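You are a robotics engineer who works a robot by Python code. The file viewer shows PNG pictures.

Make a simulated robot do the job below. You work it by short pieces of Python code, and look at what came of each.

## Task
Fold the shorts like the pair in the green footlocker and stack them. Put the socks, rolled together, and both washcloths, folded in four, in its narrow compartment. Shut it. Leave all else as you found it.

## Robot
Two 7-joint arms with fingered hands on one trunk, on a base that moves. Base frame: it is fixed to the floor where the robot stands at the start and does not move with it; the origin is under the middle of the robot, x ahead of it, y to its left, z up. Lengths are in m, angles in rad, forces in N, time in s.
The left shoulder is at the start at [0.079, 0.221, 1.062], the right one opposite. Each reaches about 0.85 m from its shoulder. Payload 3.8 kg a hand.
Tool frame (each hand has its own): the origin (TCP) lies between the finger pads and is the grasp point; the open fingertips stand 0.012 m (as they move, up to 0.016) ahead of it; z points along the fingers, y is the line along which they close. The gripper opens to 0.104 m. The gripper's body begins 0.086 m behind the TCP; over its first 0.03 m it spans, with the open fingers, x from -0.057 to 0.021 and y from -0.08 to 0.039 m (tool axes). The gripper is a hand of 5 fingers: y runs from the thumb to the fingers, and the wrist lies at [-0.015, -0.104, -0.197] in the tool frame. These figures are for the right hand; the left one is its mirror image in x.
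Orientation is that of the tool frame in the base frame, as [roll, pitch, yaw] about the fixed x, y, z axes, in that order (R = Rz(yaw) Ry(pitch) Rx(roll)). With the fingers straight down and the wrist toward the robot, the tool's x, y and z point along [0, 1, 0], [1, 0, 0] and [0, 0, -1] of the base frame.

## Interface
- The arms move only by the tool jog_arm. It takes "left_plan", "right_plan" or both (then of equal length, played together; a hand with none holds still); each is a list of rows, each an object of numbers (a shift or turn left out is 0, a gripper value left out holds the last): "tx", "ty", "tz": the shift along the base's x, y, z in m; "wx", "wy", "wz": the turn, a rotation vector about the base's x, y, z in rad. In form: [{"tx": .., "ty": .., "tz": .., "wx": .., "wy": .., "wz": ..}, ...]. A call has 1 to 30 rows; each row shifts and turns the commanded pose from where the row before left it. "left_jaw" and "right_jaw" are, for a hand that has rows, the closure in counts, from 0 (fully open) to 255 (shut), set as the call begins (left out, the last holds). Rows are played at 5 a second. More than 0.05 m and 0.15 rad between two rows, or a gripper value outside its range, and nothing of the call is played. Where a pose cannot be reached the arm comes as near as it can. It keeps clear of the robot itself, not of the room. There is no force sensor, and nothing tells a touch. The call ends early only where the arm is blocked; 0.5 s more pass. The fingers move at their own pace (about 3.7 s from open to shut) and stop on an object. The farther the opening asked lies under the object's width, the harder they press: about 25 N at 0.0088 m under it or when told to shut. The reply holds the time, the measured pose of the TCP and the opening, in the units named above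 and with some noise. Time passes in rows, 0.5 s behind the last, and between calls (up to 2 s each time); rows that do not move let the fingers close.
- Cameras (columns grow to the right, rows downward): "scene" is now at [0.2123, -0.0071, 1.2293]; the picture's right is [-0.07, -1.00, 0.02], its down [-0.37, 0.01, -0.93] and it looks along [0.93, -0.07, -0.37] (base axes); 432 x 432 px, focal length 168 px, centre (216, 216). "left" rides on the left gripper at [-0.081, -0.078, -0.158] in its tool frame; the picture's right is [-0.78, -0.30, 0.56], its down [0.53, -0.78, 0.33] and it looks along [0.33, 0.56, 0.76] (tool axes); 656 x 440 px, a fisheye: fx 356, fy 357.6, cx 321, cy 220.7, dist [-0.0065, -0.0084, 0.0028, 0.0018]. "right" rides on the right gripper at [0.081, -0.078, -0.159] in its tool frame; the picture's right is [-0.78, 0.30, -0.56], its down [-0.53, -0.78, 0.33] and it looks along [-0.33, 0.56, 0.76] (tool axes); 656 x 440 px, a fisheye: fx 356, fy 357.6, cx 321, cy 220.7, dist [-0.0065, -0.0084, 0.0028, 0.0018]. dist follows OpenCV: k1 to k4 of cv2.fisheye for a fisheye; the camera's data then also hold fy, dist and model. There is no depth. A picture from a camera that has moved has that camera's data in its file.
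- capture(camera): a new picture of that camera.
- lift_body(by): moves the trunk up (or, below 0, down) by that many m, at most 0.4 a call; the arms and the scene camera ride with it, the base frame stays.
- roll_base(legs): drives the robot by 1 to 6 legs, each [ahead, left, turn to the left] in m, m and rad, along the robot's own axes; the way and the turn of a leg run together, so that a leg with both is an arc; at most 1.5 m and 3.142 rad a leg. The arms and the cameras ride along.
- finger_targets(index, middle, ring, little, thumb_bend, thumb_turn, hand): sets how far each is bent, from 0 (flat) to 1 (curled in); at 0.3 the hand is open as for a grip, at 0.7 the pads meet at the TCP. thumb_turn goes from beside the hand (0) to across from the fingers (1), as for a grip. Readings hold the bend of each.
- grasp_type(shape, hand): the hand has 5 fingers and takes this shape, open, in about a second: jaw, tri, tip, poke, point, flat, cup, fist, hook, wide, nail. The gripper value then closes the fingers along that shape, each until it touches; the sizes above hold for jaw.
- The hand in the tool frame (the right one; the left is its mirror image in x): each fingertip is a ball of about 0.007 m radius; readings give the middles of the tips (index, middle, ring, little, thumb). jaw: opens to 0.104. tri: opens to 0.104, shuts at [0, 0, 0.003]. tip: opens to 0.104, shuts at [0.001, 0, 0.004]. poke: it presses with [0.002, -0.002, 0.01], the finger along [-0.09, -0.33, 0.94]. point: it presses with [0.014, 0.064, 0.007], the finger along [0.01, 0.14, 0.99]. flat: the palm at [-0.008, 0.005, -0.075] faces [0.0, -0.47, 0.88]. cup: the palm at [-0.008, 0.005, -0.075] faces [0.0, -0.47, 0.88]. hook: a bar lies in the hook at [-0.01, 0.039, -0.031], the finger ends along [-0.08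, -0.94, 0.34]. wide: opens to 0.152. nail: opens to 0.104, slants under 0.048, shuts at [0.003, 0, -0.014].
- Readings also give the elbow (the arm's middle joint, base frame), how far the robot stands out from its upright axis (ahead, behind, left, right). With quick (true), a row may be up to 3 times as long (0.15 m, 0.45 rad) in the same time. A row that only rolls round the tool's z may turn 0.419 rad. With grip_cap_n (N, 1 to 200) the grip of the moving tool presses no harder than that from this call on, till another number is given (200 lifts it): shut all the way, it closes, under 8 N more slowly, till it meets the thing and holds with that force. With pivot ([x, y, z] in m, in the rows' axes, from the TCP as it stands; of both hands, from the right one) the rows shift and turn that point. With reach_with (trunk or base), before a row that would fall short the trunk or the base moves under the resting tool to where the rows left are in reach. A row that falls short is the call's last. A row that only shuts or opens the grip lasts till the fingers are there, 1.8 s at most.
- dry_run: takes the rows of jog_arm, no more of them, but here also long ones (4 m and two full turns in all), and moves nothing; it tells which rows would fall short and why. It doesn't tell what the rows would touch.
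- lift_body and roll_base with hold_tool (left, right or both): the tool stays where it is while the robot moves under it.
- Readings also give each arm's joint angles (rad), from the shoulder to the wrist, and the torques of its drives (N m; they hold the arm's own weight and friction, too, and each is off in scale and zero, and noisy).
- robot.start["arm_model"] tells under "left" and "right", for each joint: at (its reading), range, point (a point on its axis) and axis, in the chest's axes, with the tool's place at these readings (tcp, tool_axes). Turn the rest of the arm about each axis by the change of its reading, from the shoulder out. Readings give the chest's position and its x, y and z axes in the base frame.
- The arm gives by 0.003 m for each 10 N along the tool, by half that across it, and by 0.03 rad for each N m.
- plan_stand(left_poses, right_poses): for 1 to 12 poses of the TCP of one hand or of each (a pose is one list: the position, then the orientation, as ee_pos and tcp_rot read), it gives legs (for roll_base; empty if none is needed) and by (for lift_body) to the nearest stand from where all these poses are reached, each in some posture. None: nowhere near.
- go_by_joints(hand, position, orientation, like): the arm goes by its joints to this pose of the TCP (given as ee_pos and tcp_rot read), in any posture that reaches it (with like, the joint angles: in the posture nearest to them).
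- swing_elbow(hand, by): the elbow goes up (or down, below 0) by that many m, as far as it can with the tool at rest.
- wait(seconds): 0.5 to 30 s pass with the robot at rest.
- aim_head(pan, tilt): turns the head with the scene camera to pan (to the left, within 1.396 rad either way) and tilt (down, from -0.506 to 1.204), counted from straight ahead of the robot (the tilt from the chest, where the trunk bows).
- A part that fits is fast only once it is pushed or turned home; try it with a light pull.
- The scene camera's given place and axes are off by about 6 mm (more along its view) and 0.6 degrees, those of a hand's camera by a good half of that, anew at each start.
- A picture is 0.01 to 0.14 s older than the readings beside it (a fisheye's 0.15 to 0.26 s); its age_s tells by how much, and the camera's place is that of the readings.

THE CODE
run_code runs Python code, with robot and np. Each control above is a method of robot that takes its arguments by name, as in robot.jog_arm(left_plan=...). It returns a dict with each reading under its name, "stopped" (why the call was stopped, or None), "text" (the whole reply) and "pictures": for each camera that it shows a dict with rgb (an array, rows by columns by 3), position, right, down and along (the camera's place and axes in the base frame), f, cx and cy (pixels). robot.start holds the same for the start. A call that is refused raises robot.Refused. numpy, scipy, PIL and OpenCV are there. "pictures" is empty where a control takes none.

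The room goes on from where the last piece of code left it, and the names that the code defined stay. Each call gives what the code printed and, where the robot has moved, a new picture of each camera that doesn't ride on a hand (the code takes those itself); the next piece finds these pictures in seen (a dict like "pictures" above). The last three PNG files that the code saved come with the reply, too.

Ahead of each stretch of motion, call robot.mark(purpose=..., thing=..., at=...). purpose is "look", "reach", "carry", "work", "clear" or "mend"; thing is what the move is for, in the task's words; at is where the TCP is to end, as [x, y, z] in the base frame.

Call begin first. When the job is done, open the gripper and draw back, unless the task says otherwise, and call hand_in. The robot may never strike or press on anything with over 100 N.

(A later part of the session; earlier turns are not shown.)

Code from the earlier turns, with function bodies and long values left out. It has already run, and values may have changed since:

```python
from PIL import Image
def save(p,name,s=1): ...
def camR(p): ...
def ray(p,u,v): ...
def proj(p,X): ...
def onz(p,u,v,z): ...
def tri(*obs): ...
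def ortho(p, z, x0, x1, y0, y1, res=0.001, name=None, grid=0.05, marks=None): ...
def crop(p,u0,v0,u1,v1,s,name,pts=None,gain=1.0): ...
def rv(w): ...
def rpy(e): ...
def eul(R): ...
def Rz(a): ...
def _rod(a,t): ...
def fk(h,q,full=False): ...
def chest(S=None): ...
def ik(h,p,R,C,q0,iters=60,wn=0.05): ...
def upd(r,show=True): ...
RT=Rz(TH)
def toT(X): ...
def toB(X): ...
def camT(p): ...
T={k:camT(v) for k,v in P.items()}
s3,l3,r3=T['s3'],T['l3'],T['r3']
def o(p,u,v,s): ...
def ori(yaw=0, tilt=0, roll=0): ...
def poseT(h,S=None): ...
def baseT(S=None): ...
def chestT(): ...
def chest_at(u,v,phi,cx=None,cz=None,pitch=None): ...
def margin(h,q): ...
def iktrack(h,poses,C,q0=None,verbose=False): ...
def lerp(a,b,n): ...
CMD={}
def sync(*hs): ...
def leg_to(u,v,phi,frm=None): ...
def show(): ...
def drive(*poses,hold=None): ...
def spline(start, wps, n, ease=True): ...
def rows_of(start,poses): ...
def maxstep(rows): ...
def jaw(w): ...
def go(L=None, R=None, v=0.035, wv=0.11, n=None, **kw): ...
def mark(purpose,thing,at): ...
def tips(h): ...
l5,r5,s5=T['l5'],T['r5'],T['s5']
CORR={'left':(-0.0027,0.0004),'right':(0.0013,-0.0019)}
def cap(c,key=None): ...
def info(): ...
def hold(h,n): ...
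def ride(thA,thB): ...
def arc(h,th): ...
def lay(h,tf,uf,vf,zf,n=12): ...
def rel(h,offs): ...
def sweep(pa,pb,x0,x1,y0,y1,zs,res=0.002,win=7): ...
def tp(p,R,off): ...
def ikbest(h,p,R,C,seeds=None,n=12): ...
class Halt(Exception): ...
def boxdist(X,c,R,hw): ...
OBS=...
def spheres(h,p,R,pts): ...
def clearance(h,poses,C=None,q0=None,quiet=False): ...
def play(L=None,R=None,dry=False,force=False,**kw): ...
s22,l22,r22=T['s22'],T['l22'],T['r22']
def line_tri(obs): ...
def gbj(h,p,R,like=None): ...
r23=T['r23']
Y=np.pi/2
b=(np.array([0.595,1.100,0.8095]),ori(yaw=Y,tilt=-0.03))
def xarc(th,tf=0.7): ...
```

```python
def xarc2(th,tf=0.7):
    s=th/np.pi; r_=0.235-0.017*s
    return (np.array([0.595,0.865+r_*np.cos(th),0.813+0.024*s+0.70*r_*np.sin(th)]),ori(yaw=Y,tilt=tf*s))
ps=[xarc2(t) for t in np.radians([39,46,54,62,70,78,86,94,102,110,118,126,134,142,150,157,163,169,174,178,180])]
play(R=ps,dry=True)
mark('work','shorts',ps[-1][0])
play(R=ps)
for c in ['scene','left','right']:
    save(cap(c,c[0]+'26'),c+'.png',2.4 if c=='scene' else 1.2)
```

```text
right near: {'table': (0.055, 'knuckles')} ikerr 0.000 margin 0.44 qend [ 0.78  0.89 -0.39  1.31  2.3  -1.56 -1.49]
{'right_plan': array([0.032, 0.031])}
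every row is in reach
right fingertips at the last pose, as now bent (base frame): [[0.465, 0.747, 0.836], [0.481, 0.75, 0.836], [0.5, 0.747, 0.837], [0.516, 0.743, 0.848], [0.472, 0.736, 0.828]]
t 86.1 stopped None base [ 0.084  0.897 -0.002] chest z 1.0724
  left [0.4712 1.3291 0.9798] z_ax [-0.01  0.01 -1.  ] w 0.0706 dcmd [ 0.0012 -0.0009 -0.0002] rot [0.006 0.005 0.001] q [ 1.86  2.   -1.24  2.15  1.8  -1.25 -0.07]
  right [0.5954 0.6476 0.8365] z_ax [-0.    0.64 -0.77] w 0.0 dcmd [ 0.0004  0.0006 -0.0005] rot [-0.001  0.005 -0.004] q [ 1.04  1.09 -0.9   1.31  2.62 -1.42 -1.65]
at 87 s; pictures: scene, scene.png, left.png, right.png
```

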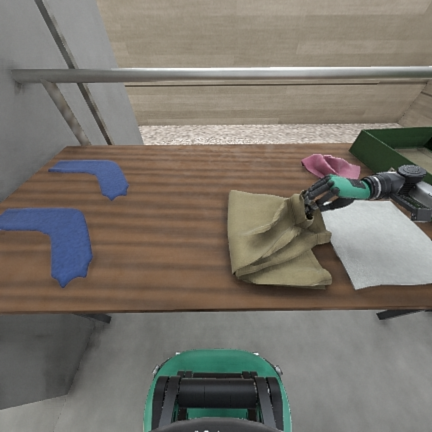

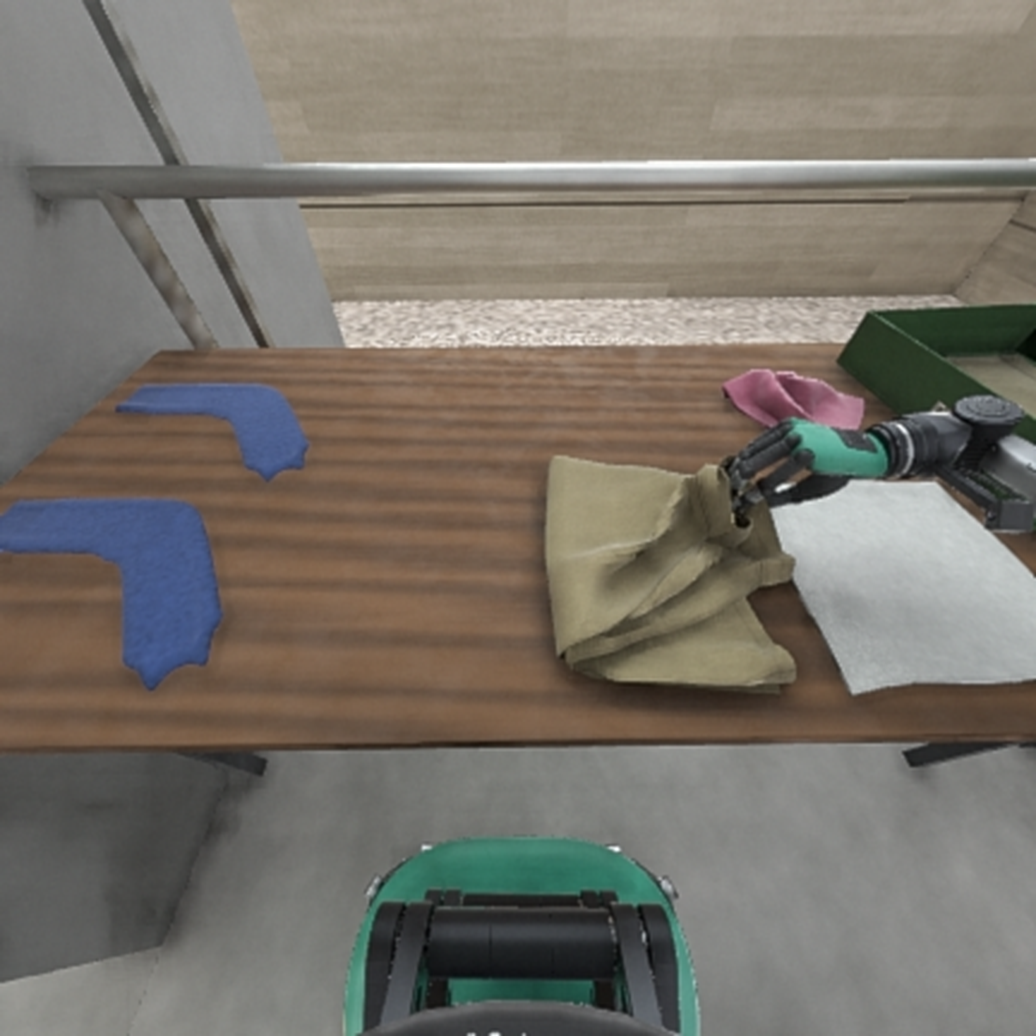

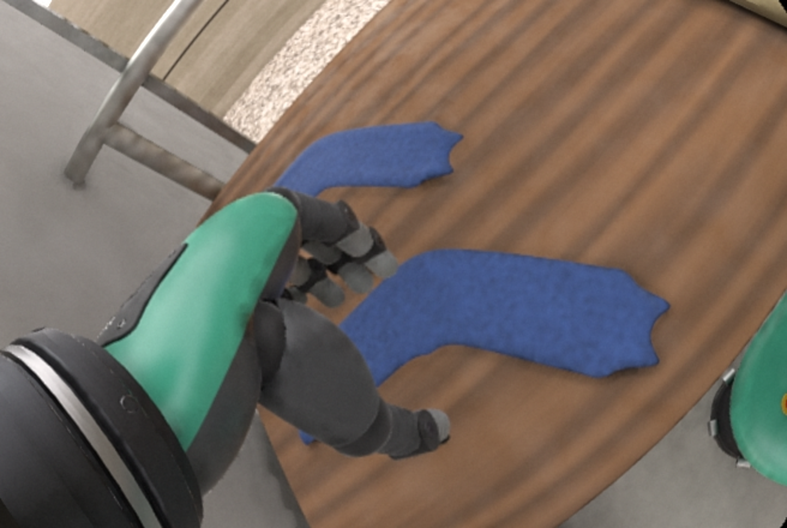

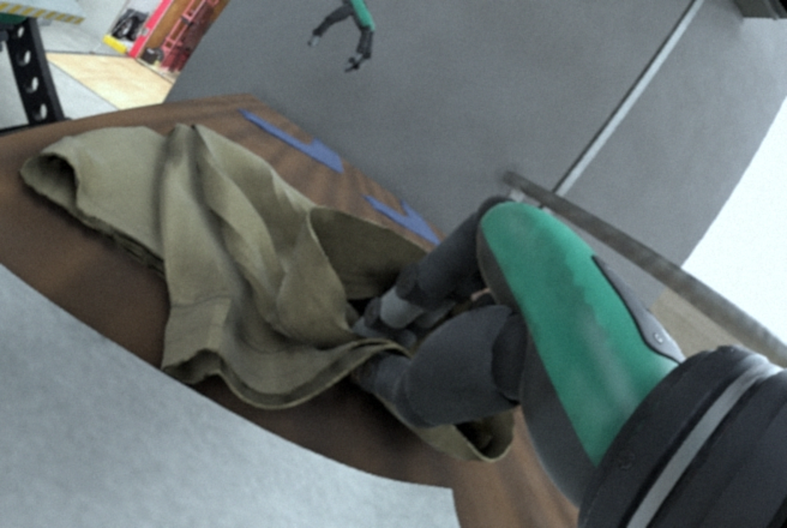

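```python
p0,_=CMD['right']
ps=[(p0+np.array(d_),ori(yaw=Y,tilt=t_)) for d_,t_ in [([0,0,0.001],0.69),([0,-0.002,0.003],0.67),([0,-0.008,0.004],0.63),([0,-0.02,0.004],0.57),([0,-0.036,0.004],0.5),([0,-0.054,0.006],0.42),([0,-0.07,0.014],0.34),([0,-0.08,0.03],0.26),([0,-0.083,0.05],0.18),([0,-0.08,0.07],0.1),([0,-0.075,0.085],0.05)]]
mark('clear','shorts',ps[-1][0])
play(R=ps,rw=0.035)
for c in ['scene','right']:
    save(cap(c,c[0]+'27'),c+'.png',2.4 if c=='scene' else 1.5)
crop(T['s27'],210,170,350,300,7,'scene.png',gain=1.3)
```

```text
t 89.4 stopped None base [ 0.084  0.897 -0.002] chest z 1.0721
  left [0.4712 1.3293 0.9796] z_ax [-0.01  0.01 -1.  ] w 0.0706 dcmd [ 0.0012 -0.0007 -0.0004] rot [0.006 0.005 0.001] q [ 1.86  2.   -1.24  2.15  1.81 -1.26 -0.07]
  right [0.5951 0.5723 0.9223] z_ax [-0.    0.05 -1.  ] w 0.0353 dcmd [0.0001 0.0003 0.0003] rot [ 0.001  0.004 -0.006] q [ 1.47  1.17 -0.96  1.45  2.08 -1.64 -1.22]
at 89 s; pictures: scene, right.png, scene.png
```

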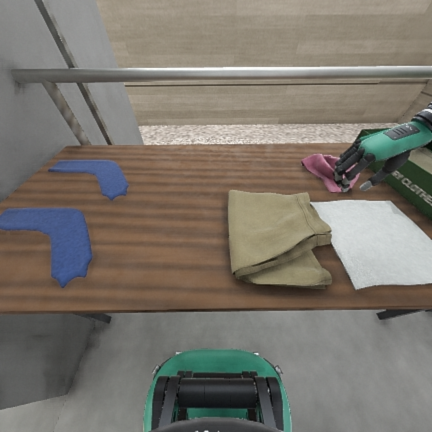

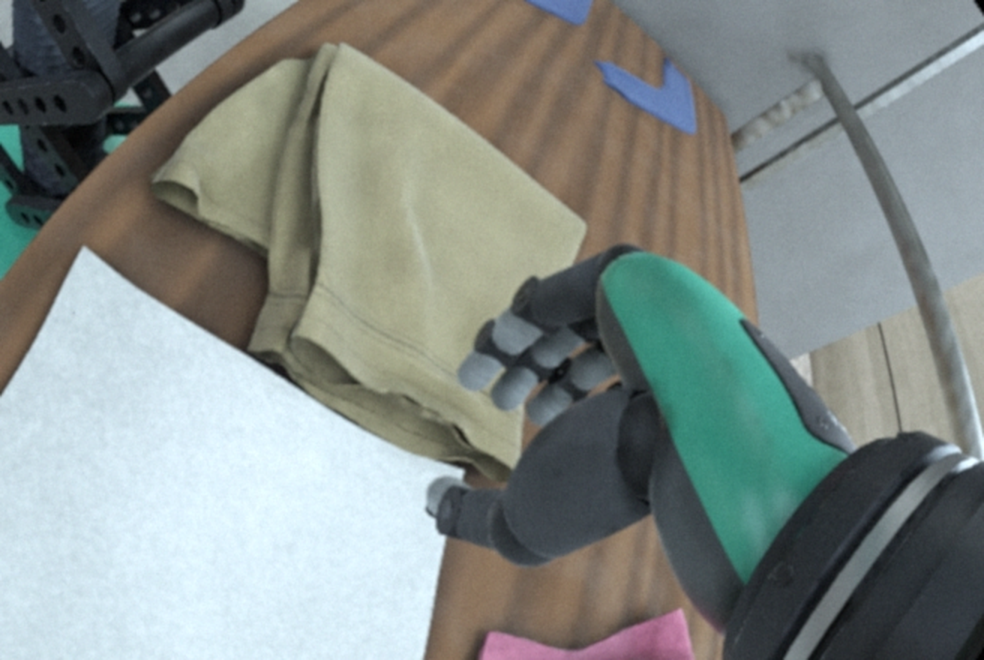

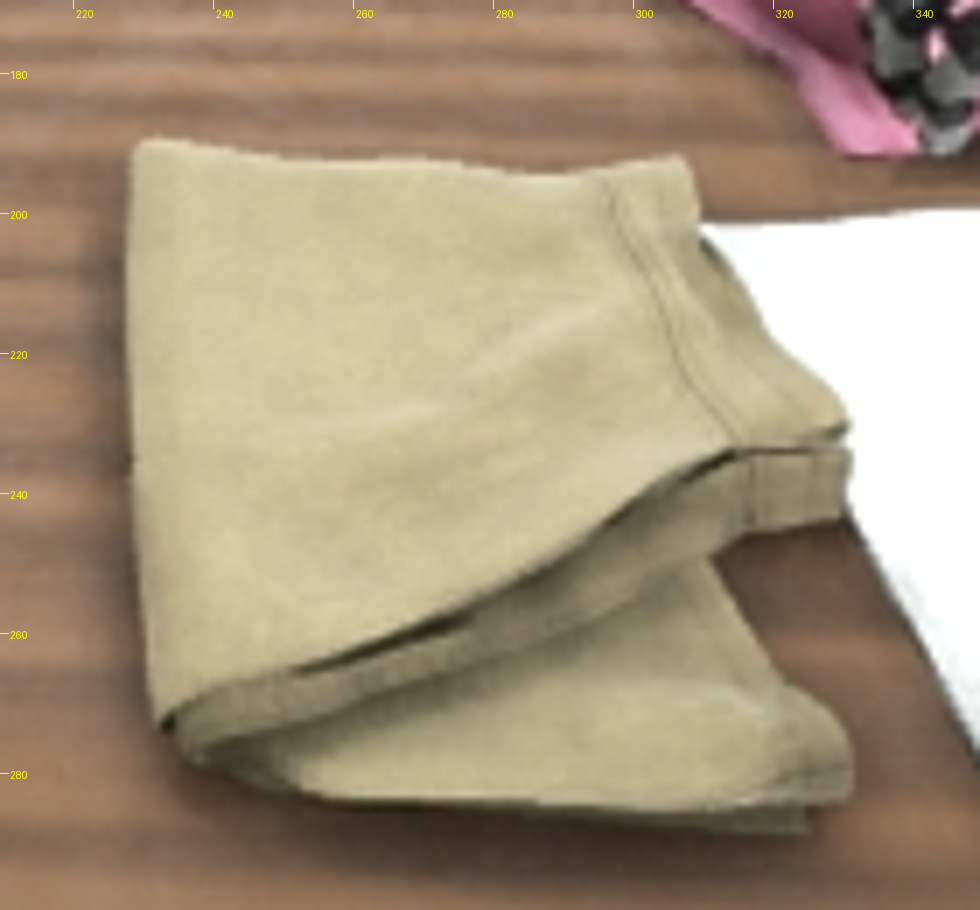

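```python
s27,r27=T['s27'],T['r27']
print('fold near',tri(o(r27,342,44,1.5),(s27,232,272)),'fold far',tri(o(r27,585,226,1.5),(s27,230,190)))
a=ortho(r27,0.818,0.35,0.75,0.55,0.95,0.001);b=ortho(s27,0.818,0.35,0.75,0.55,0.95,0.001)
l0=T['l0']; l0c=dict(l0); l0c['position']=l0['position']+CORR['left'][0]*l0['right']+CORR['left'][1]*l0['down']
c=ortho(l0c,0.818,0.6,1.0,-0.08,0.32,0.001)
W=Image.new('RGB',(1200,400));W.paste(a,(0,0));W.paste(b,(400,0));W.paste(c,(800,0));W.save('a.png')
s0,s1,s2,r0=T['s0'],T['s1'],T['s2'],T['r0']
BX={}
BX['FL']=tri(o(s0,217,527,2.3),o(s1,747,388,2.5),o(s22,870,312,2.4),o(s3,855,291,2.4),o(r3,549,401,1.5))
BX['NL']=tri(o(s1,587,595,2.5),o(l0c,725,652,1.5))
BX['FR']=tri(o(s0,402,507,2.3),o(s1,1022,393,2.5),o(l0c,610,124,1.5))
BX['NR']=tri(o(s0,474,752,2.3),o(l0c,975,390,1.5),o(s2,133,787,2.5))
BX['DL']=tri(o(s0,125,708,2.3),o(s1,667,522,2.5),o(l0c,630,508,1.5))
BX['DR']=tri(o(s0,432,642,2.3),o(s1,1026,597,2.5),o(l0c,829,293,1.5))
BX['lidN']=tri(o(s0,595,324,2.3),o(r0,165,205,1.5),o(s2,105,140,2.5))
BX['lidNin']=tri(o(s0,580,321,2.3),o(s2,47,112,2.5))
BX['lidF']=tri(o(s0,423,335,2.3),o(T['r10'],703,239,1.2),o(T['r11'],724,221,1.2),o(T['r12'],769,193,1.2))
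BX['mFN']=tri(o(s1,712,517,2.5),o(l0c,620,447,1.5),o(s0,192,668,2.3))
BX['mFF']=tri(o(s1,764,433,2.5),o(l0c,506,312,1.5),o(s0,246,562,2.3))
BX['mWF']=tri(o(s1,962,449,2.5),o(l0c,627,182,1.5),o(s0,388,545,2.3))
for k,v in BX.items(): print(k,v)
ortho(l0c,0.888,0.35,1.05,-0.15,0.4,0.0008,'b.png')
```

```text
fold near (array([0.4268, 0.8618, 0.8184]), [0.0028, 0.0028]) fold far (array([0.6889, 0.8505, 0.8293]), [0.0001, 0.0001])
FL (array([0.9797, 0.3081, 0.893 ]), [0.0009, 0.0022, 0.0062, 0.0015, 0.0094])
NL (array([0.4112, 0.261 , 0.8851]), [0.0002, 0.0002])
FR (array([ 1.0105, -0.0385,  0.8935]), [0.0025, 0.0039, 0.0018])
NR (array([ 0.4386, -0.0873,  0.8918]), [0.0005, 0.0005, 0.0001])
DL (array([0.6049, 0.27  , 0.8494]), [0.0011, 0.0003, 0.0013])
DR (array([ 0.6365, -0.0651,  0.8458]), [0.0017, 0.0049, 0.0048])
lidN (array([ 0.4427, -0.1638,  1.2396]), [0.0012, 0.0005, 0.0013])
lidNin (array([ 0.4265, -0.1465,  1.2407]), [0.0005, 0.0005])
lidF (array([ 1.0141, -0.103 ,  1.2333]), [0.0068, 0.0047, 0.0067, 0.0027])
mFN (array([0.6805, 0.2421, 0.8215]), [0.0045, 0.0012, 0.0036])
mFF (array([0.9474, 0.2602, 0.8273]), [0.0026, 0.0014, 0.0019])
mWF (array([ 0.9703, -0.0024,  0.8239]), [0.0037, 0.003, 0.0009])
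at 89 s; pictures: a.png, b.png
```

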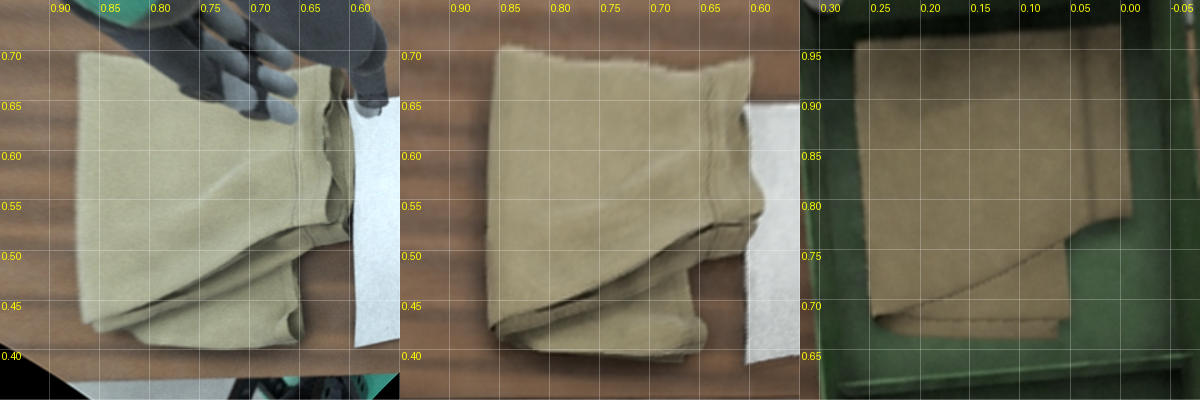

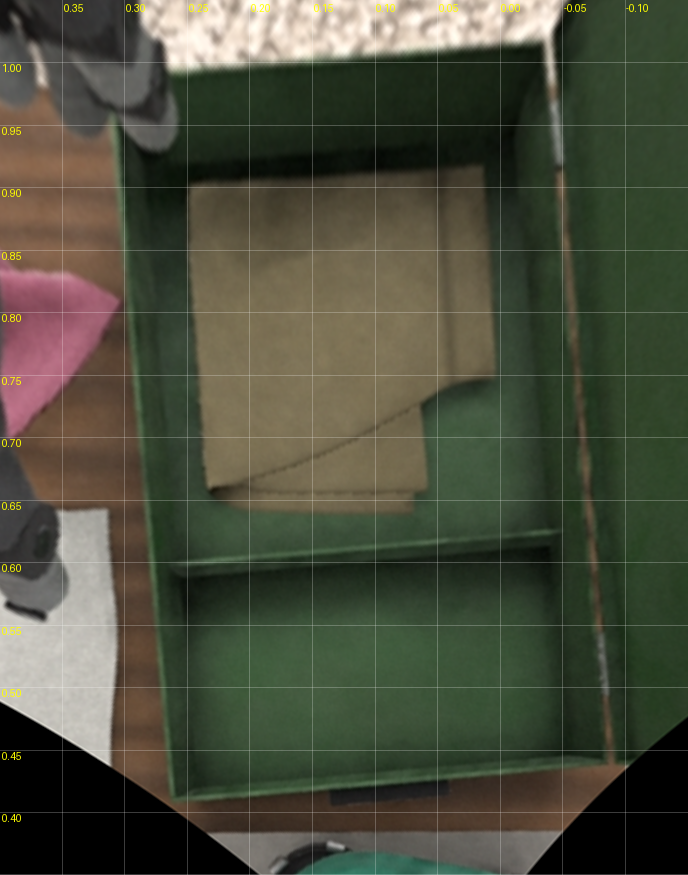

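```python
s3,s9=T['s3'],T['s9']
print('right foot',onz(*o(s3,897,727,2.4),0),onz(*o(s9,893,650,2.4),0),onz(*o(s22,908,766,2.4),0))
print('right foot2',onz(*o(s3,1003,708,2.4),0),onz(*o(s9,975,625,2.4),0))
print('left foot',onz(*o(s3,283,733,2.4),0),onz(*o(s9,332,726,2.4),0))
print('s1 foot',onz(*o(s1,830,990,2.5),0),'s2 foot',onz(*o(s2,297,1057,2.5),0),'s0',onz(*o(s0,478,990,2.3),0))
crop(s9,330,200,432,290,8,'a.png',gain=1.6)
crop(s1,300,320,432,420,7,'b.png',gain=1.6)
crop(T['r0'],0,0,300,360,3,'c.png',gain=1.4)
```

```text
right foot [ 0.46506104 -0.0948354   0.        ] [ 0.46424927 -0.1003777   0.        ] [ 0.46008797 -0.09334192  0.        ]
right foot2 [ 0.51248795 -0.41587771  0.        ] [ 0.5081093  -0.41550959  0.        ]
left foot [0.45227508 1.54494753 0.        ] [0.45076282 1.54705603 0.        ]
s1 foot [ 0.46258191 -0.11582747  0.        ] s2 foot [ 0.45997076 -0.09614534  0.        ] s0 [ 0.55956906 -0.1140071   0.        ]
at 89 s; pictures: a.png, b.png, c.png
```

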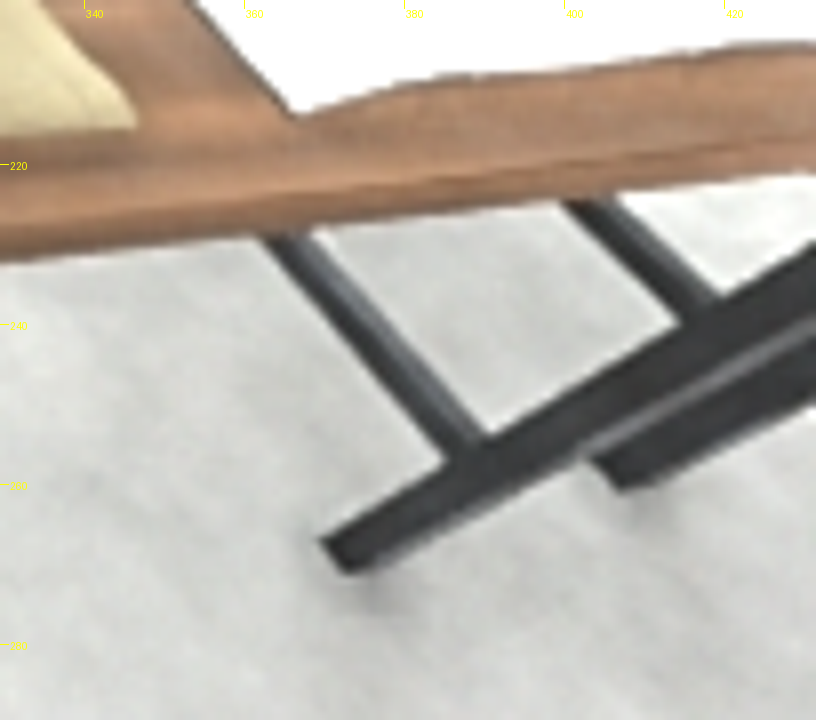

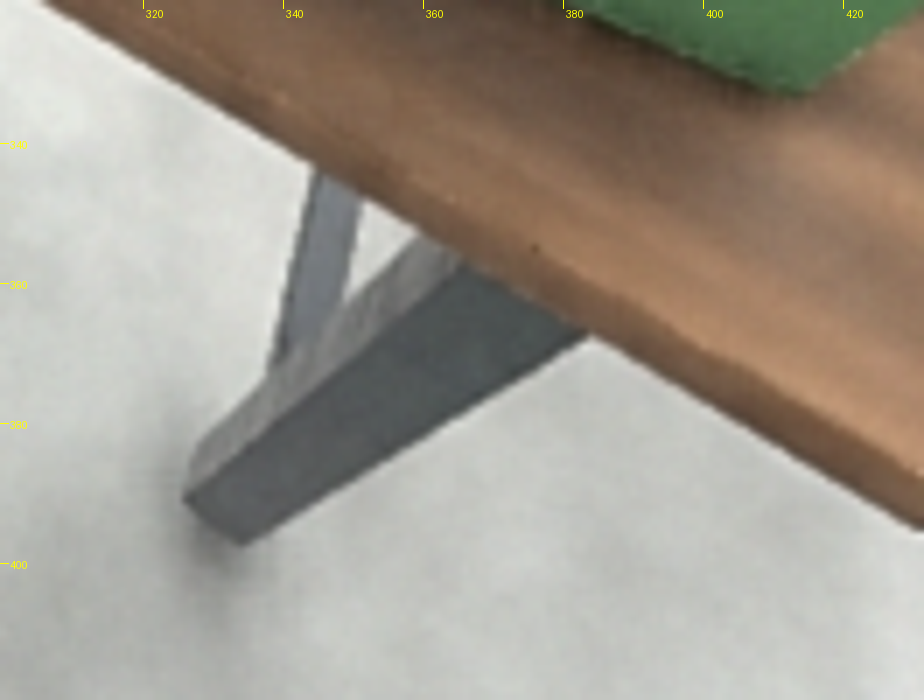

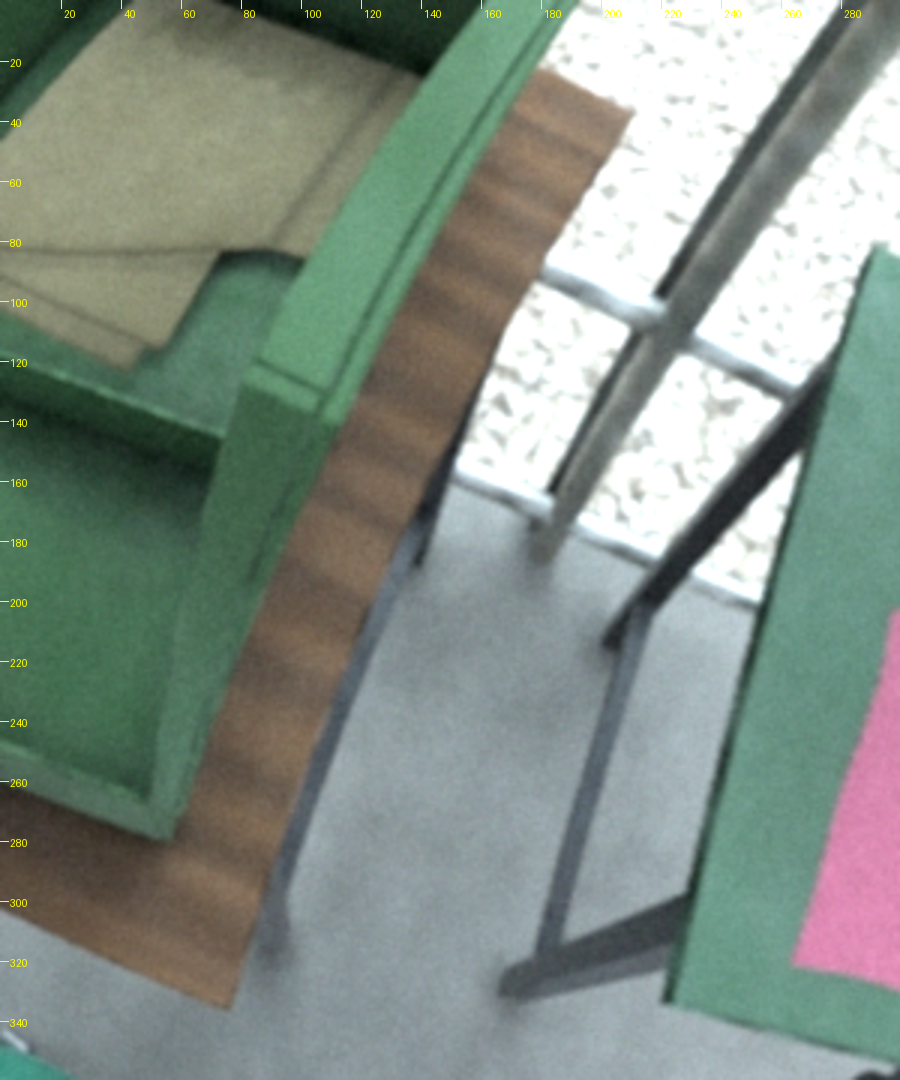

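```python
BETA=0.083; BC=np.array([0.710,0.111,0]); RB=Rz(BETA)
def bx(a,b,z): return BC+RB@np.array([a,b,z])
def tobx(X): return (np.asarray(X)-BC)@RB
OBS['wallL']=(bx(0,0.171,0.845),RB,np.array([0.286,0.004,0.045]))
OBS['wallR']=(bx(0,-0.171,0.845),RB,np.array([0.286,0.004,0.045]))
OBS['wallN']=(bx(-0.282,0,0.845),RB,np.array([0.004,0.175,0.045]))
OBS['wallF']=(bx(0.282,0,0.845),RB,np.array([0.004,0.175,0.045]))
OBS['div']=(bx(-0.089,0,0.824),RB,np.array([0.004,0.175,0.024]))
RL=RB@rv([0.165,0,0])
OBS['lid']=(bx(0,-0.178,0.89)+RL@np.array([0,-0.015,0.175]),RL,np.array([0.286,0.015,0.178]))
for k in ['NL','FL','NR','FR','DL','DR','lidN','lidNin','lidF','mFN','mFF','mWF']: print(k,tobx(BX[k][0]).round(3))
def oR(t,r,y=0): return ori(yaw=Y+y,tilt=t,roll=-r)      # right: fingers left; t<0 points right; r>0 points ahead
def oL(t,r,y=0): return ori(yaw=-Y+y,tilt=t,roll=r)      # left: fingers right; t>0 points right
print(oR(-0.7,0.4)[:,2],oL(0.7,0.2)[:,2])
def lay_path(h,n=6):
    out=[]
    a={'right':0.205,'left':0.025}[h]
    for s in np.linspace(0,1,n):
        p=bx(a,-0.075+0.185*s,1.09-0.24*s)
        out.append((p,oR(-0.7*(1-s)+0.1*s,0.42-0.15*s,BETA) if h=='right' else oL(0.7*(1-s)-0.1*s,0.15,BETA)))
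    return out
for B in [(0.18,0.36,0.12),(0.18,0.33,0.1),(0.19,0.30,0.05),(0.19,0.36,0.2)]:
    C=chest_at(*B); print('---',B)
    for h,q0 in [('right',[1.9,0.5,-1.3,1.0,1.5,-1.5,-0.6]),('left',[1.7,0.2,-1.3,1.0,1.5,-1.3,-0.5])]:
        ps=lay_path(h); w,res=clearance(h,ps,C,q0)
        if B==(0.18,0.33,0.1):
            for x in res: print('    ',x[0].round(2),'%.3f'%x[1],x[3][3].round(2))
```

```text
NL [-0.285  0.174  0.885]
FL [0.285 0.174 0.893]
NR [-0.287 -0.175  0.892]
FR [ 0.287 -0.174  0.893]
DL [-0.092  0.167  0.849]
DR [-0.088 -0.169  0.846]
lidN [-0.289 -0.252  1.24 ]
lidNin [-0.304 -0.233  1.241]
lidF [ 0.285 -0.238  1.233]
mFN [-0.019  0.133  0.821]
mFF [0.249 0.129 0.827]
mWF [ 0.25  -0.135  0.824]
[ 0.38941834 -0.59336378 -0.70446631] [ 0.19866933 -0.63137622 -0.74959627]
--- (0.18, 0.36, 0.12)
right near: {'wallL': (0.041, 'knuckles'), 'wallF': (0.048, 'knuckles')} ikerr 0.000 margin 0.33 qend [ 1.54  0.53 -0.98  0.77  1.79 -1.33 -1.52]
left near: {'wallL': (0.033, 'knuckles')} ikerr 0.000 margin 0.00 qend [ 1.74 -0.05 -1.48  1.15  1.58 -1.07 -0.5 ]
--- (0.18, 0.33, 0.1)
right near: {'wallL': (0.041, 'knuckles'), 'wallF': (0.048, 'knuckles'), 'lid': (0.058, 'elbow')} ikerr 0.000 margin 0.34 qend [ 1.55  0.44 -0.98  0.73  1.75 -1.31 -1.49]
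     [ 2.17  0.34 -1.37  0.37  1.37 -1.67 -1.79] 0.000 [0.55 0.08 1.17]
     [ 2.05  0.44 -1.28  0.6   1.44 -1.64 -1.61] 0.000 [0.55 0.05 1.14]
     [ 1.93  0.49 -1.2   0.71  1.52 -1.57 -1.5 ] 0.000 [0.56 0.03 1.1 ]
     [ 1.8   0.51 -1.12  0.78  1.6  -1.49 -1.44] 0.000 [0.56 0.03 1.07]
     [ 1.67  0.49 -1.05  0.79  1.67 -1.39 -1.44] 0.000 [0.56 0.03 1.04]
     [ 1.55  0.44 -0.98  0.73  1.75 -1.31 -1.49] 0.000 [0.56 0.04 1.01]
left near: {'wallL': (0.033, 'knuckles')} ikerr 0.000 margin 0.11 qend [ 1.62  0.06 -1.34  1.27  1.43 -1.17 -0.49]
     [ 1.71 -0.29 -0.96  0.93  1.65 -0.75 -0.65] 0.000 [0.52 0.48 1.05]
     [ 1.69 -0.18 -1.04  1.06  1.6  -0.84 -0.57] 0.000 [0.52 0.51 1.04]
     [ 1.67 -0.09 -1.12  1.15  1.56 -0.94 -0.52] 0.000 [0.53 0.53 1.03]
     [ 1.66 -0.02 -1.19  1.21  1.52 -1.02 -0.5 ] 0.000 [0.53 0.55 1.03]
     [ 1.64  0.03 -1.26  1.25  1.48 -1.1  -0.49] 0.000 [0.52 0.57 1.02]
     [ 1.62  0.06 -1.34  1.27  1.43 -1.17 -0.49] 0.000 [0.52 0.58 1.01]
--- (0.19, 0.3, 0.05)
right near: {'wallL': (0.041, 'knuckles'), 'wallF': (0.048, 'knuckles'), 'lid': (0.041, 'elbow')} ikerr 0.000 margin 0.34 qend [ 1.56  0.33 -0.99  0.72  1.71 -1.28 -1.45]
left near: {'wallL': (0.033, 'knuckles')} ikerr 0.000 margin 0.33 qend [ 1.6   0.25 -1.32  1.47  1.42 -1.19 -0.43]
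--- (0.19, 0.36, 0.2)
right near: {'wallL': (0.041, 'knuckles'), 'wallF': (0.048, 'knuckles'), 'lid': (0.041, 'elbow')} ikerr 0.000 margin 0.27 qend [ 1.48  0.76 -1.03  1.01  1.87 -1.27 -1.44]
left near: {'wallL': (0.033, 'knuckles')} ikerr 0.008 margin 0.00 qend [ 1.97 -0.18 -1.81  1.08  2.   -0.87 -0.59]
at 89 s; pictures: none, as the robot has not moved
```

```python
Lw=[([0.47,0.855,0.875],oL(0.11,0.1))]; Rw=[([0.648,0.848,0.875],oR(-0.095,0.25))]
go(L=Lw,R=Rw,v=0.048,dry=True)
mark('reach','shorts',Rw[-1][0])
go(L=Lw,R=Rw,v=0.048,lw=0.062,rw=0.062)
for c in ['scene','left','right']:
    save(cap(c,c[0]+'28'),c+'.png',2.4 if c=='scene' else 1.2)
```

```text
left near: {} ikerr 0.000 margin 0.03 qend [ 1.51  0.74 -1.28  2.2   1.47 -1.   -0.19]
right near: {} ikerr 0.000 margin 0.38 qend [ 1.49  0.63 -1.11  1.66  1.49 -1.28 -0.73]
{'left_plan': array([0.04 , 0.108]), 'right_plan': array([0.023, 0.024])}
every row is in reach
left fingertips at the last pose, as now bent (base frame): [[0.316, 0.881, 0.875], [0.333, 0.883, 0.877], [0.349, 0.888, 0.882], [0.362, 0.888, 0.897], [0.307, 0.965, 0.867]]
right fingertips at the last pose, as now bent (base frame): [[0.481, 0.971, 0.868], [0.497, 0.976, 0.872], [0.512, 0.98, 0.879], [0.523, 0.984, 0.895], [0.495, 0.923, 0.875]]
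t 93.7 stopped None base [ 0.084  0.897 -0.002] chest z 1.0732
  left [0.4712 0.8541 0.8745] z_ax [ 0.1  -0.1  -0.99] w 0.0617 dcmd [ 0.0012 -0.0009 -0.0005] rot [ 0.005 -0.003  0.   ] q [ 1.73  0.76 -1.5   2.2   1.54 -0.86 -0.17]
  right [0.6488 0.8486 0.8747] z_ax [ 0.25 -0.09 -0.96] w 0.0613 dcmd [ 0.0008  0.0006 -0.0003] rot [-0.001  0.002 -0.007] q [ 1.53  0.64 -1.16  1.66  1.51 -1.25 -0.72]
at 94 s; pictures: scene, scene.png, left.png, right.png
```

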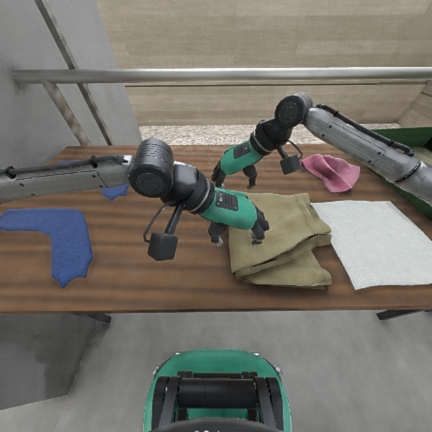

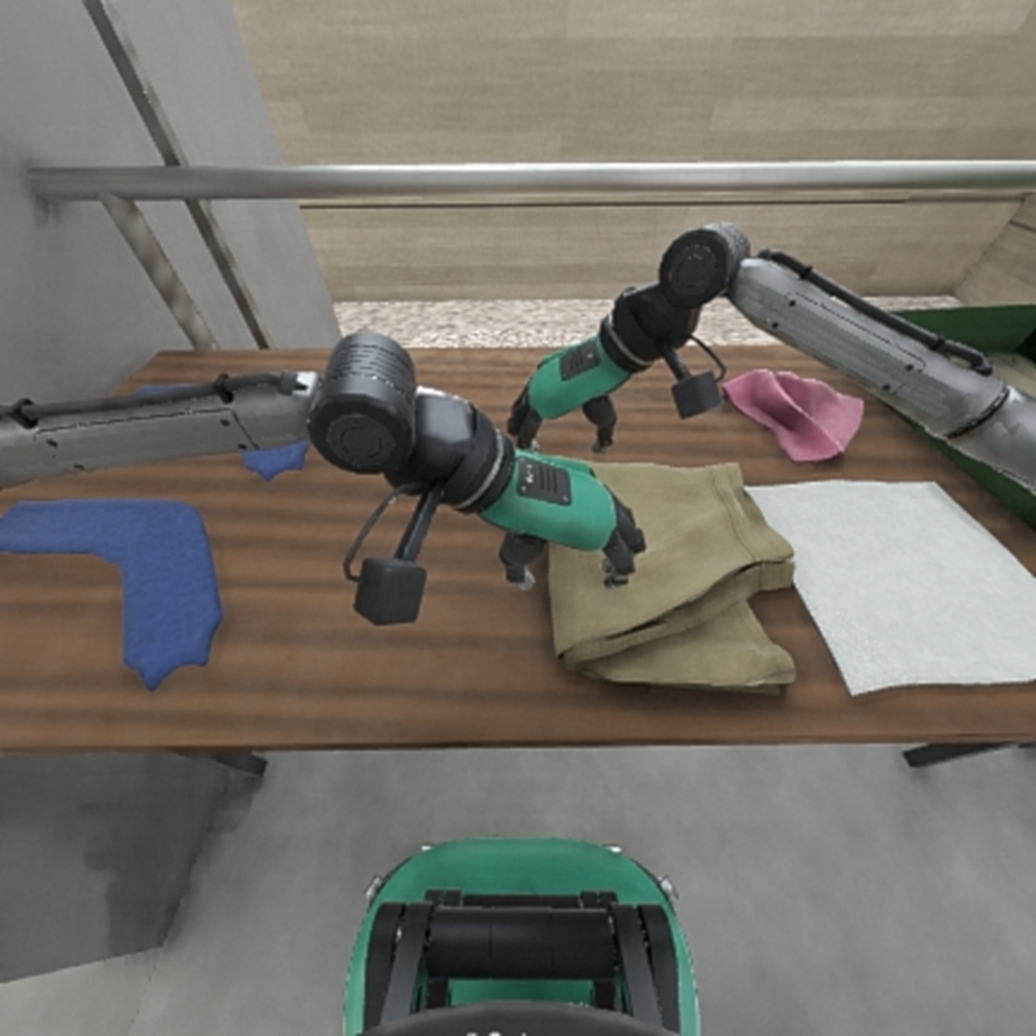

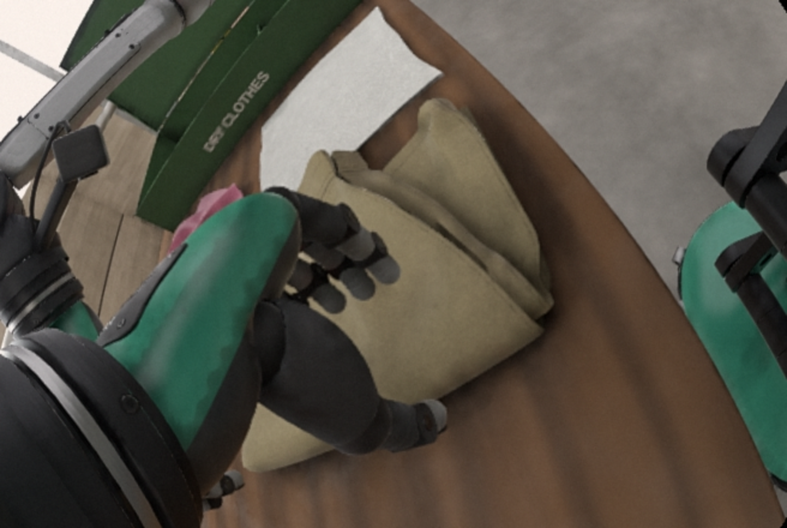

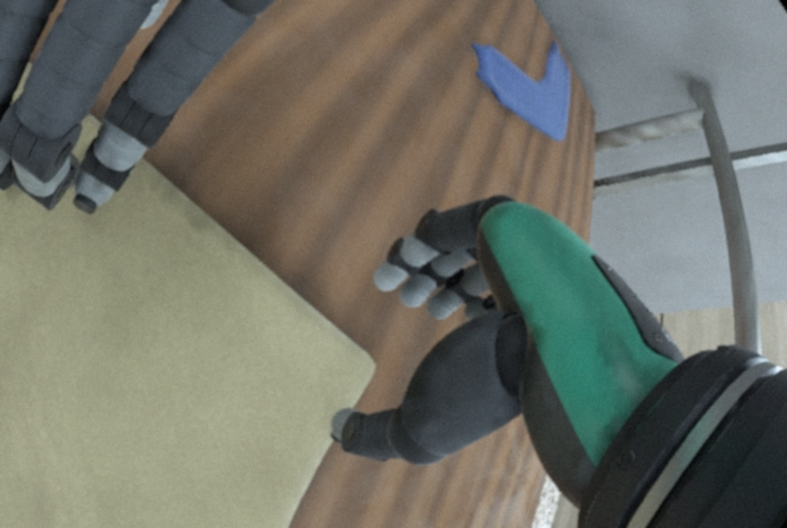

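```python
l28,r28=T['l28'],T['r28']
print('far corner',tri(o(l28,250,470,1.2),o(r28,376,364,1.2)))
print('edge L',[onz(*o(l28,u,v,1.2),0.815).round(3) for u,v in [(543,331),(490,368),(450,393),(320,454)]])
print('edge R',[onz(*o(r28,u,v,1.2),0.818).round(3) for u,v in [(160,170),(270,270),(360,347)]])
print('near end',onz(*o(l28,553,305,1.2),0.812).round(3),onz(*o(l28,543,331,1.2),0.818).round(3))
print('knee',tri(o(l28,708,165,1.2),(T['s28'],281,377)))
```

```text
far corner (array([0.6839, 0.8536, 0.828 ]), [0.0064, 0.0064])
edge L [array([0.422, 0.861, 0.815]), array([0.457, 0.863, 0.815]), array([0.485, 0.864, 0.815]), array([0.599, 0.86 , 0.815])]
edge R [array([0.53 , 0.871, 0.818]), array([0.607, 0.868, 0.818]), array([0.683, 0.865, 0.818])]
near end [0.412 0.85  0.812] [0.422 0.862 0.818]
knee (array([0.2412, 0.753 , 0.6553]), [0.0056, 0.0056])
at 94 s; pictures: none, as the robot has not moved
```

```python
mark('reach','shorts',[0.645,0.841,0.812])
go(L=[([0.473,0.842,0.85],oL(0.11,0.1)),([0.475,0.839,0.8135],oL(0.11,0.1))],R=[([0.645,0.843,0.85],oR(-0.095,0.25)),([0.645,0.841,0.812],oR(-0.095,0.25))],v=0.018); info()
for c in ['left','right']:
    save(cap(c,c[0]+'29'),c+'.png',1.2)
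```

```text
t 95.3 stopped None base [ 0.084  0.897 -0.002] chest z 1.0729
  left [0.4754 0.8384 0.8161] z_ax [ 0.11 -0.11 -0.99] w 0.0615 dcmd [ 0.0004 -0.0006  0.0026] rot [ 0.002 -0.007  0.001] q [ 1.64  0.7  -1.6   2.13  1.39 -0.76 -0.16]
  right [0.6449 0.8425 0.8164] z_ax [ 0.25 -0.08 -0.97] w 0.0611 dcmd [-0.0001  0.0015  0.0044] rot [ 0.009 -0.001 -0.006] q [ 1.43  0.68 -1.21  1.67  1.47 -1.13 -0.77]
  left tq [9.4, -0.89, 3.52, 0.59, -0.03, 0.08, 0.08] bend [0.46, 0.46, 0.46, 0.46, 0.46, 1.0] tipz [0.8085 0.8101 0.8167 0.8295 0.8014]
  right tq [15.17, 0.28, 5.46, -0.33, -0.07, 0.08, 0.01] bend [0.47, 0.46, 0.46, 0.46, 0.46, 1.0] tipz [0.8009 0.8046 0.8126 0.8275 0.8102]
at 95 s; pictures: scene, left.png, right.png
```

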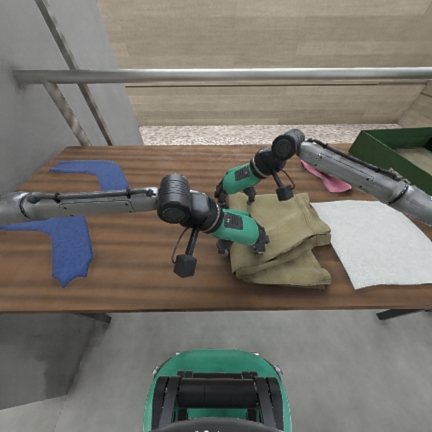

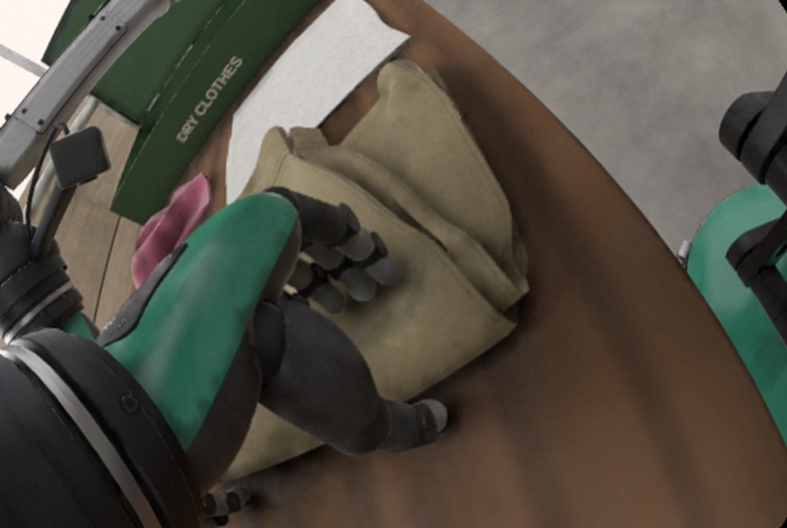

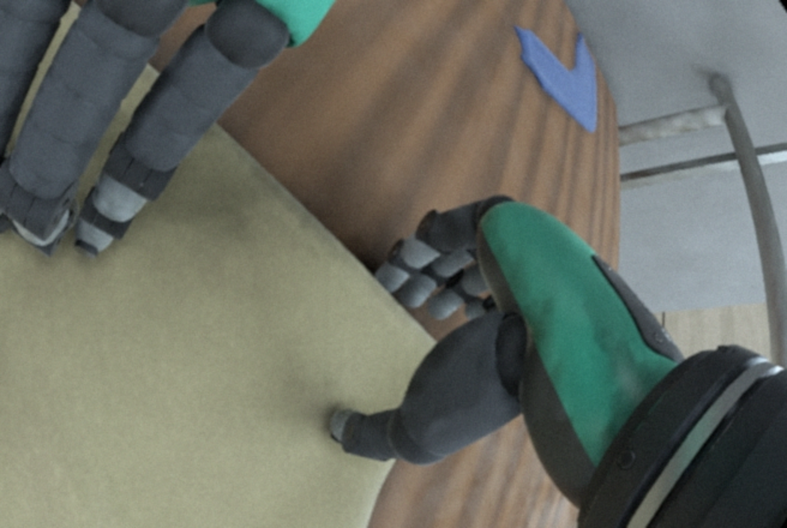

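```python
mark('carry','shorts',[0.645,0.80,0.89])
a=(np.array([0.475,0.820,0.8115]),oL(0.09,0.1)); b=(np.array([0.645,0.822,0.8105]),oR(-0.07,0.25))
play(L=lerp(CMD['left'],a,9)+[a]*2,R=lerp(CMD['right'],b,9)+[b]*2,lw=0,rw=0,quiet=True); info()
go(L=[([0.475,0.805,0.89],oL(0.1,0.1))],R=[([0.645,0.807,0.89],oR(-0.08,0.25))],v=0.02)
for c in ['scene','left','right']:
    save(cap(c,c[0]+'30'),c+'.png',2.4 if c=='scene' else 1.2)
```

```text
left tq [8.03, -0.36, 1.46, 1.27, 0.31, -0.65, 0.06] bend [0.68, 0.69, 0.68, 0.69, 0.62, 1.0] tipz [0.8079 0.8101 0.8148 0.8276 0.8091]
  right tq [14.73, 1.78, 5.36, -1.54, -0.46, -0.12, -0.03] bend [0.62, 0.67, 0.71, 0.71, 0.59, 1.0] tipz [0.802  0.8075 0.8157 0.8304 0.8086]
t 100.1 stopped None base [0.084 0.897 0.   ] chest z 1.0723
  left [0.4776 0.8036 0.8903] z_ax [ 0.1  -0.1  -0.99] w 0.0 dcmd [ 0.0026 -0.0014  0.0003] rot [-0.001 -0.005 -0.002] q [ 1.77  0.57 -1.48  2.08  1.52 -0.89 -0.08]
  right [0.645  0.8065 0.89  ] z_ax [ 0.25 -0.08 -0.97] w 0.0 dcmd [-0.     -0.0005  0.    ] rot [-0.     0.    -0.005] q [ 1.53  0.76 -1.13  1.7   1.6  -1.26 -0.79]
at 101 s; pictures: scene, scene.png, left.png, right.png
```

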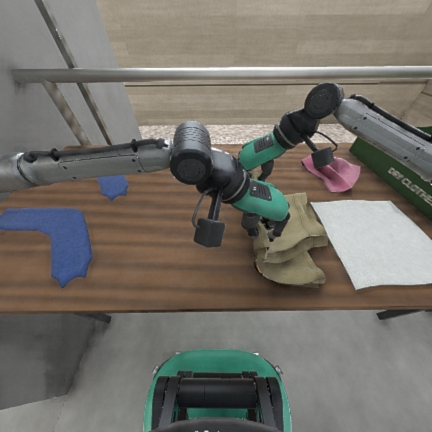

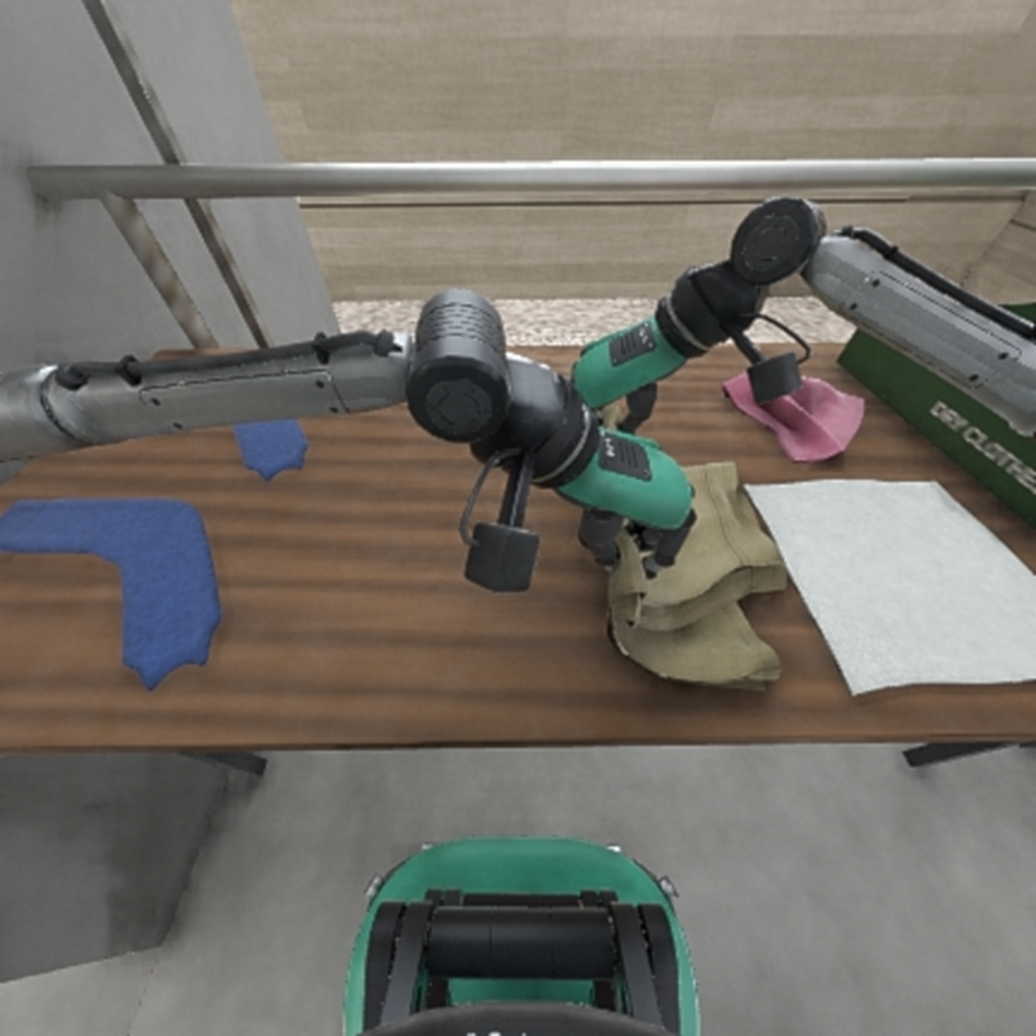

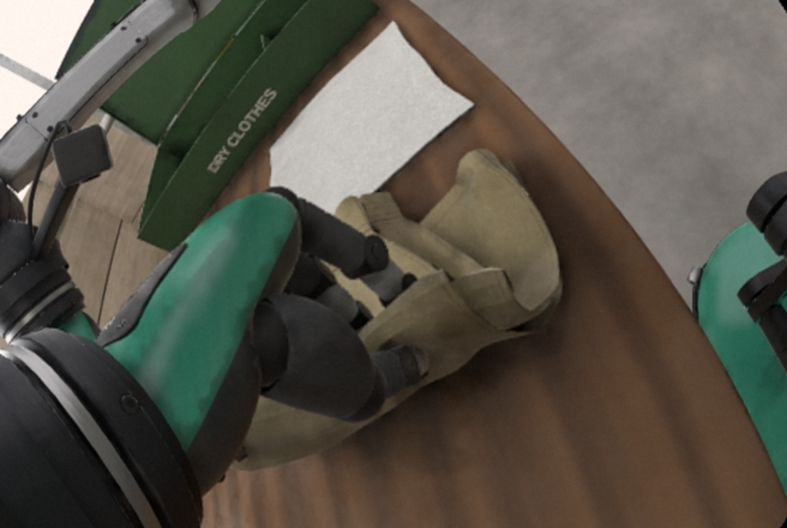

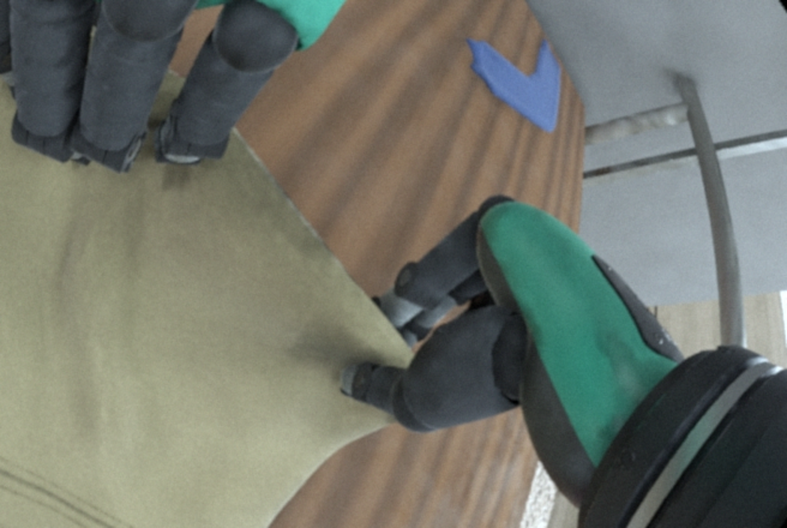

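```python
def rebase(pose,Bfrom,Bto):
    # pose given with base at Bfrom -> same relative pose with base at Bto
    d=Bto[2]-Bfrom[2]; p=Rz(d)@(np.array(pose[0])-np.array([Bfrom[0],Bfrom[1],0]))+np.array([Bto[0],Bto[1],0]); return (p,Rz(d)@pose[1])
B2=(0.18,0.33,0.1)
Lc=rebase((bx(0.032,0.10,1.135),oL(0.35,0.15,BETA)),B2,baseT()); Rc=rebase((bx(0.202,0.10,1.135),oR(-0.35,0.38,BETA)),B2,baseT())
print(Lc[0],Rc[0])
Lw=[([0.49,0.745,1.0],oL(0.2,0.12)),Lc]; Rw=[([0.66,0.745,1.0],oR(-0.2,0.3)),Rc]
go(L=Lw,R=Rw,v=0.03,dry=True)
mark('carry','shorts',Rc[0])
go(L=Lw,R=Rw,v=0.03)
for c in ['scene','left','right']:
    save(cap(c,c[0]+'31'),c+'.png',2.4 if c=='scene' else 1.2)
```

```text
[0.62280123 0.7254372  1.135     ] [0.79277667 0.72254734 1.135     ]
left near: {} ikerr 0.000 margin 0.43 qend [ 1.91  0.08 -0.97  1.16  1.75 -1.21 -0.51]
right near: {} ikerr 0.015 margin 0.27 qend [ 2.17  0.12 -0.89  0.33  1.22 -1.74 -1.48]
{'left_plan': array([0.028, 0.024]), 'right_plan': array([0.028, 0.029])}
right hand would fall short: row 15, 16 (row 15: the arm is stretched; short by 0.008 m and 0.0 rad; no clear posture reaches the last pose from here; it does with the base 0.1 m ahead and 0.0 to the left; it does with the tool turned by [0.07, -0.489, 0.175] rad about the base axes; with reach_with the robot looks for a place from which the rows are in reach)
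left fingertips at the last pose, as now bent (base frame): [[0.477, 0.813, 1.131], [0.503, 0.819, 1.133], [0.515, 0.827, 1.138], [0.526, 0.833, 1.153], [0.485, 0.832, 1.128]]
right fingertips at the last pose, as now bent (base frame): [[0.649, 0.852, 1.126], [0.666, 0.856, 1.133], [0.679, 0.86, 1.144], [0.687, 0.867, 1.159], [0.657, 0.832, 1.136]]
t 105.5 stopped None base [0.084 0.897 0.   ] chest z 1.0735
  left [0.6145 0.724  1.1296] z_ax [ 0.14 -0.33 -0.93] w 0.0 dcmd [-0.0083 -0.0014 -0.0054] rot [0.009 0.    0.001] q [ 1.99  0.15 -1.14  1.22  1.89 -1.11 -0.5 ]
  right [0.7762 0.7224 1.1249] z_ax [ 0.36 -0.31 -0.88] w 0.0 dcmd [-0.0166 -0.0002 -0.0101] rot [ 0.014  0.006 -0.004] q [ 2.26  0.02 -1.2   0.08  1.54 -1.7  -1.58]
at 107 s; pictures: scene, scene.png, left.png, right.png
```

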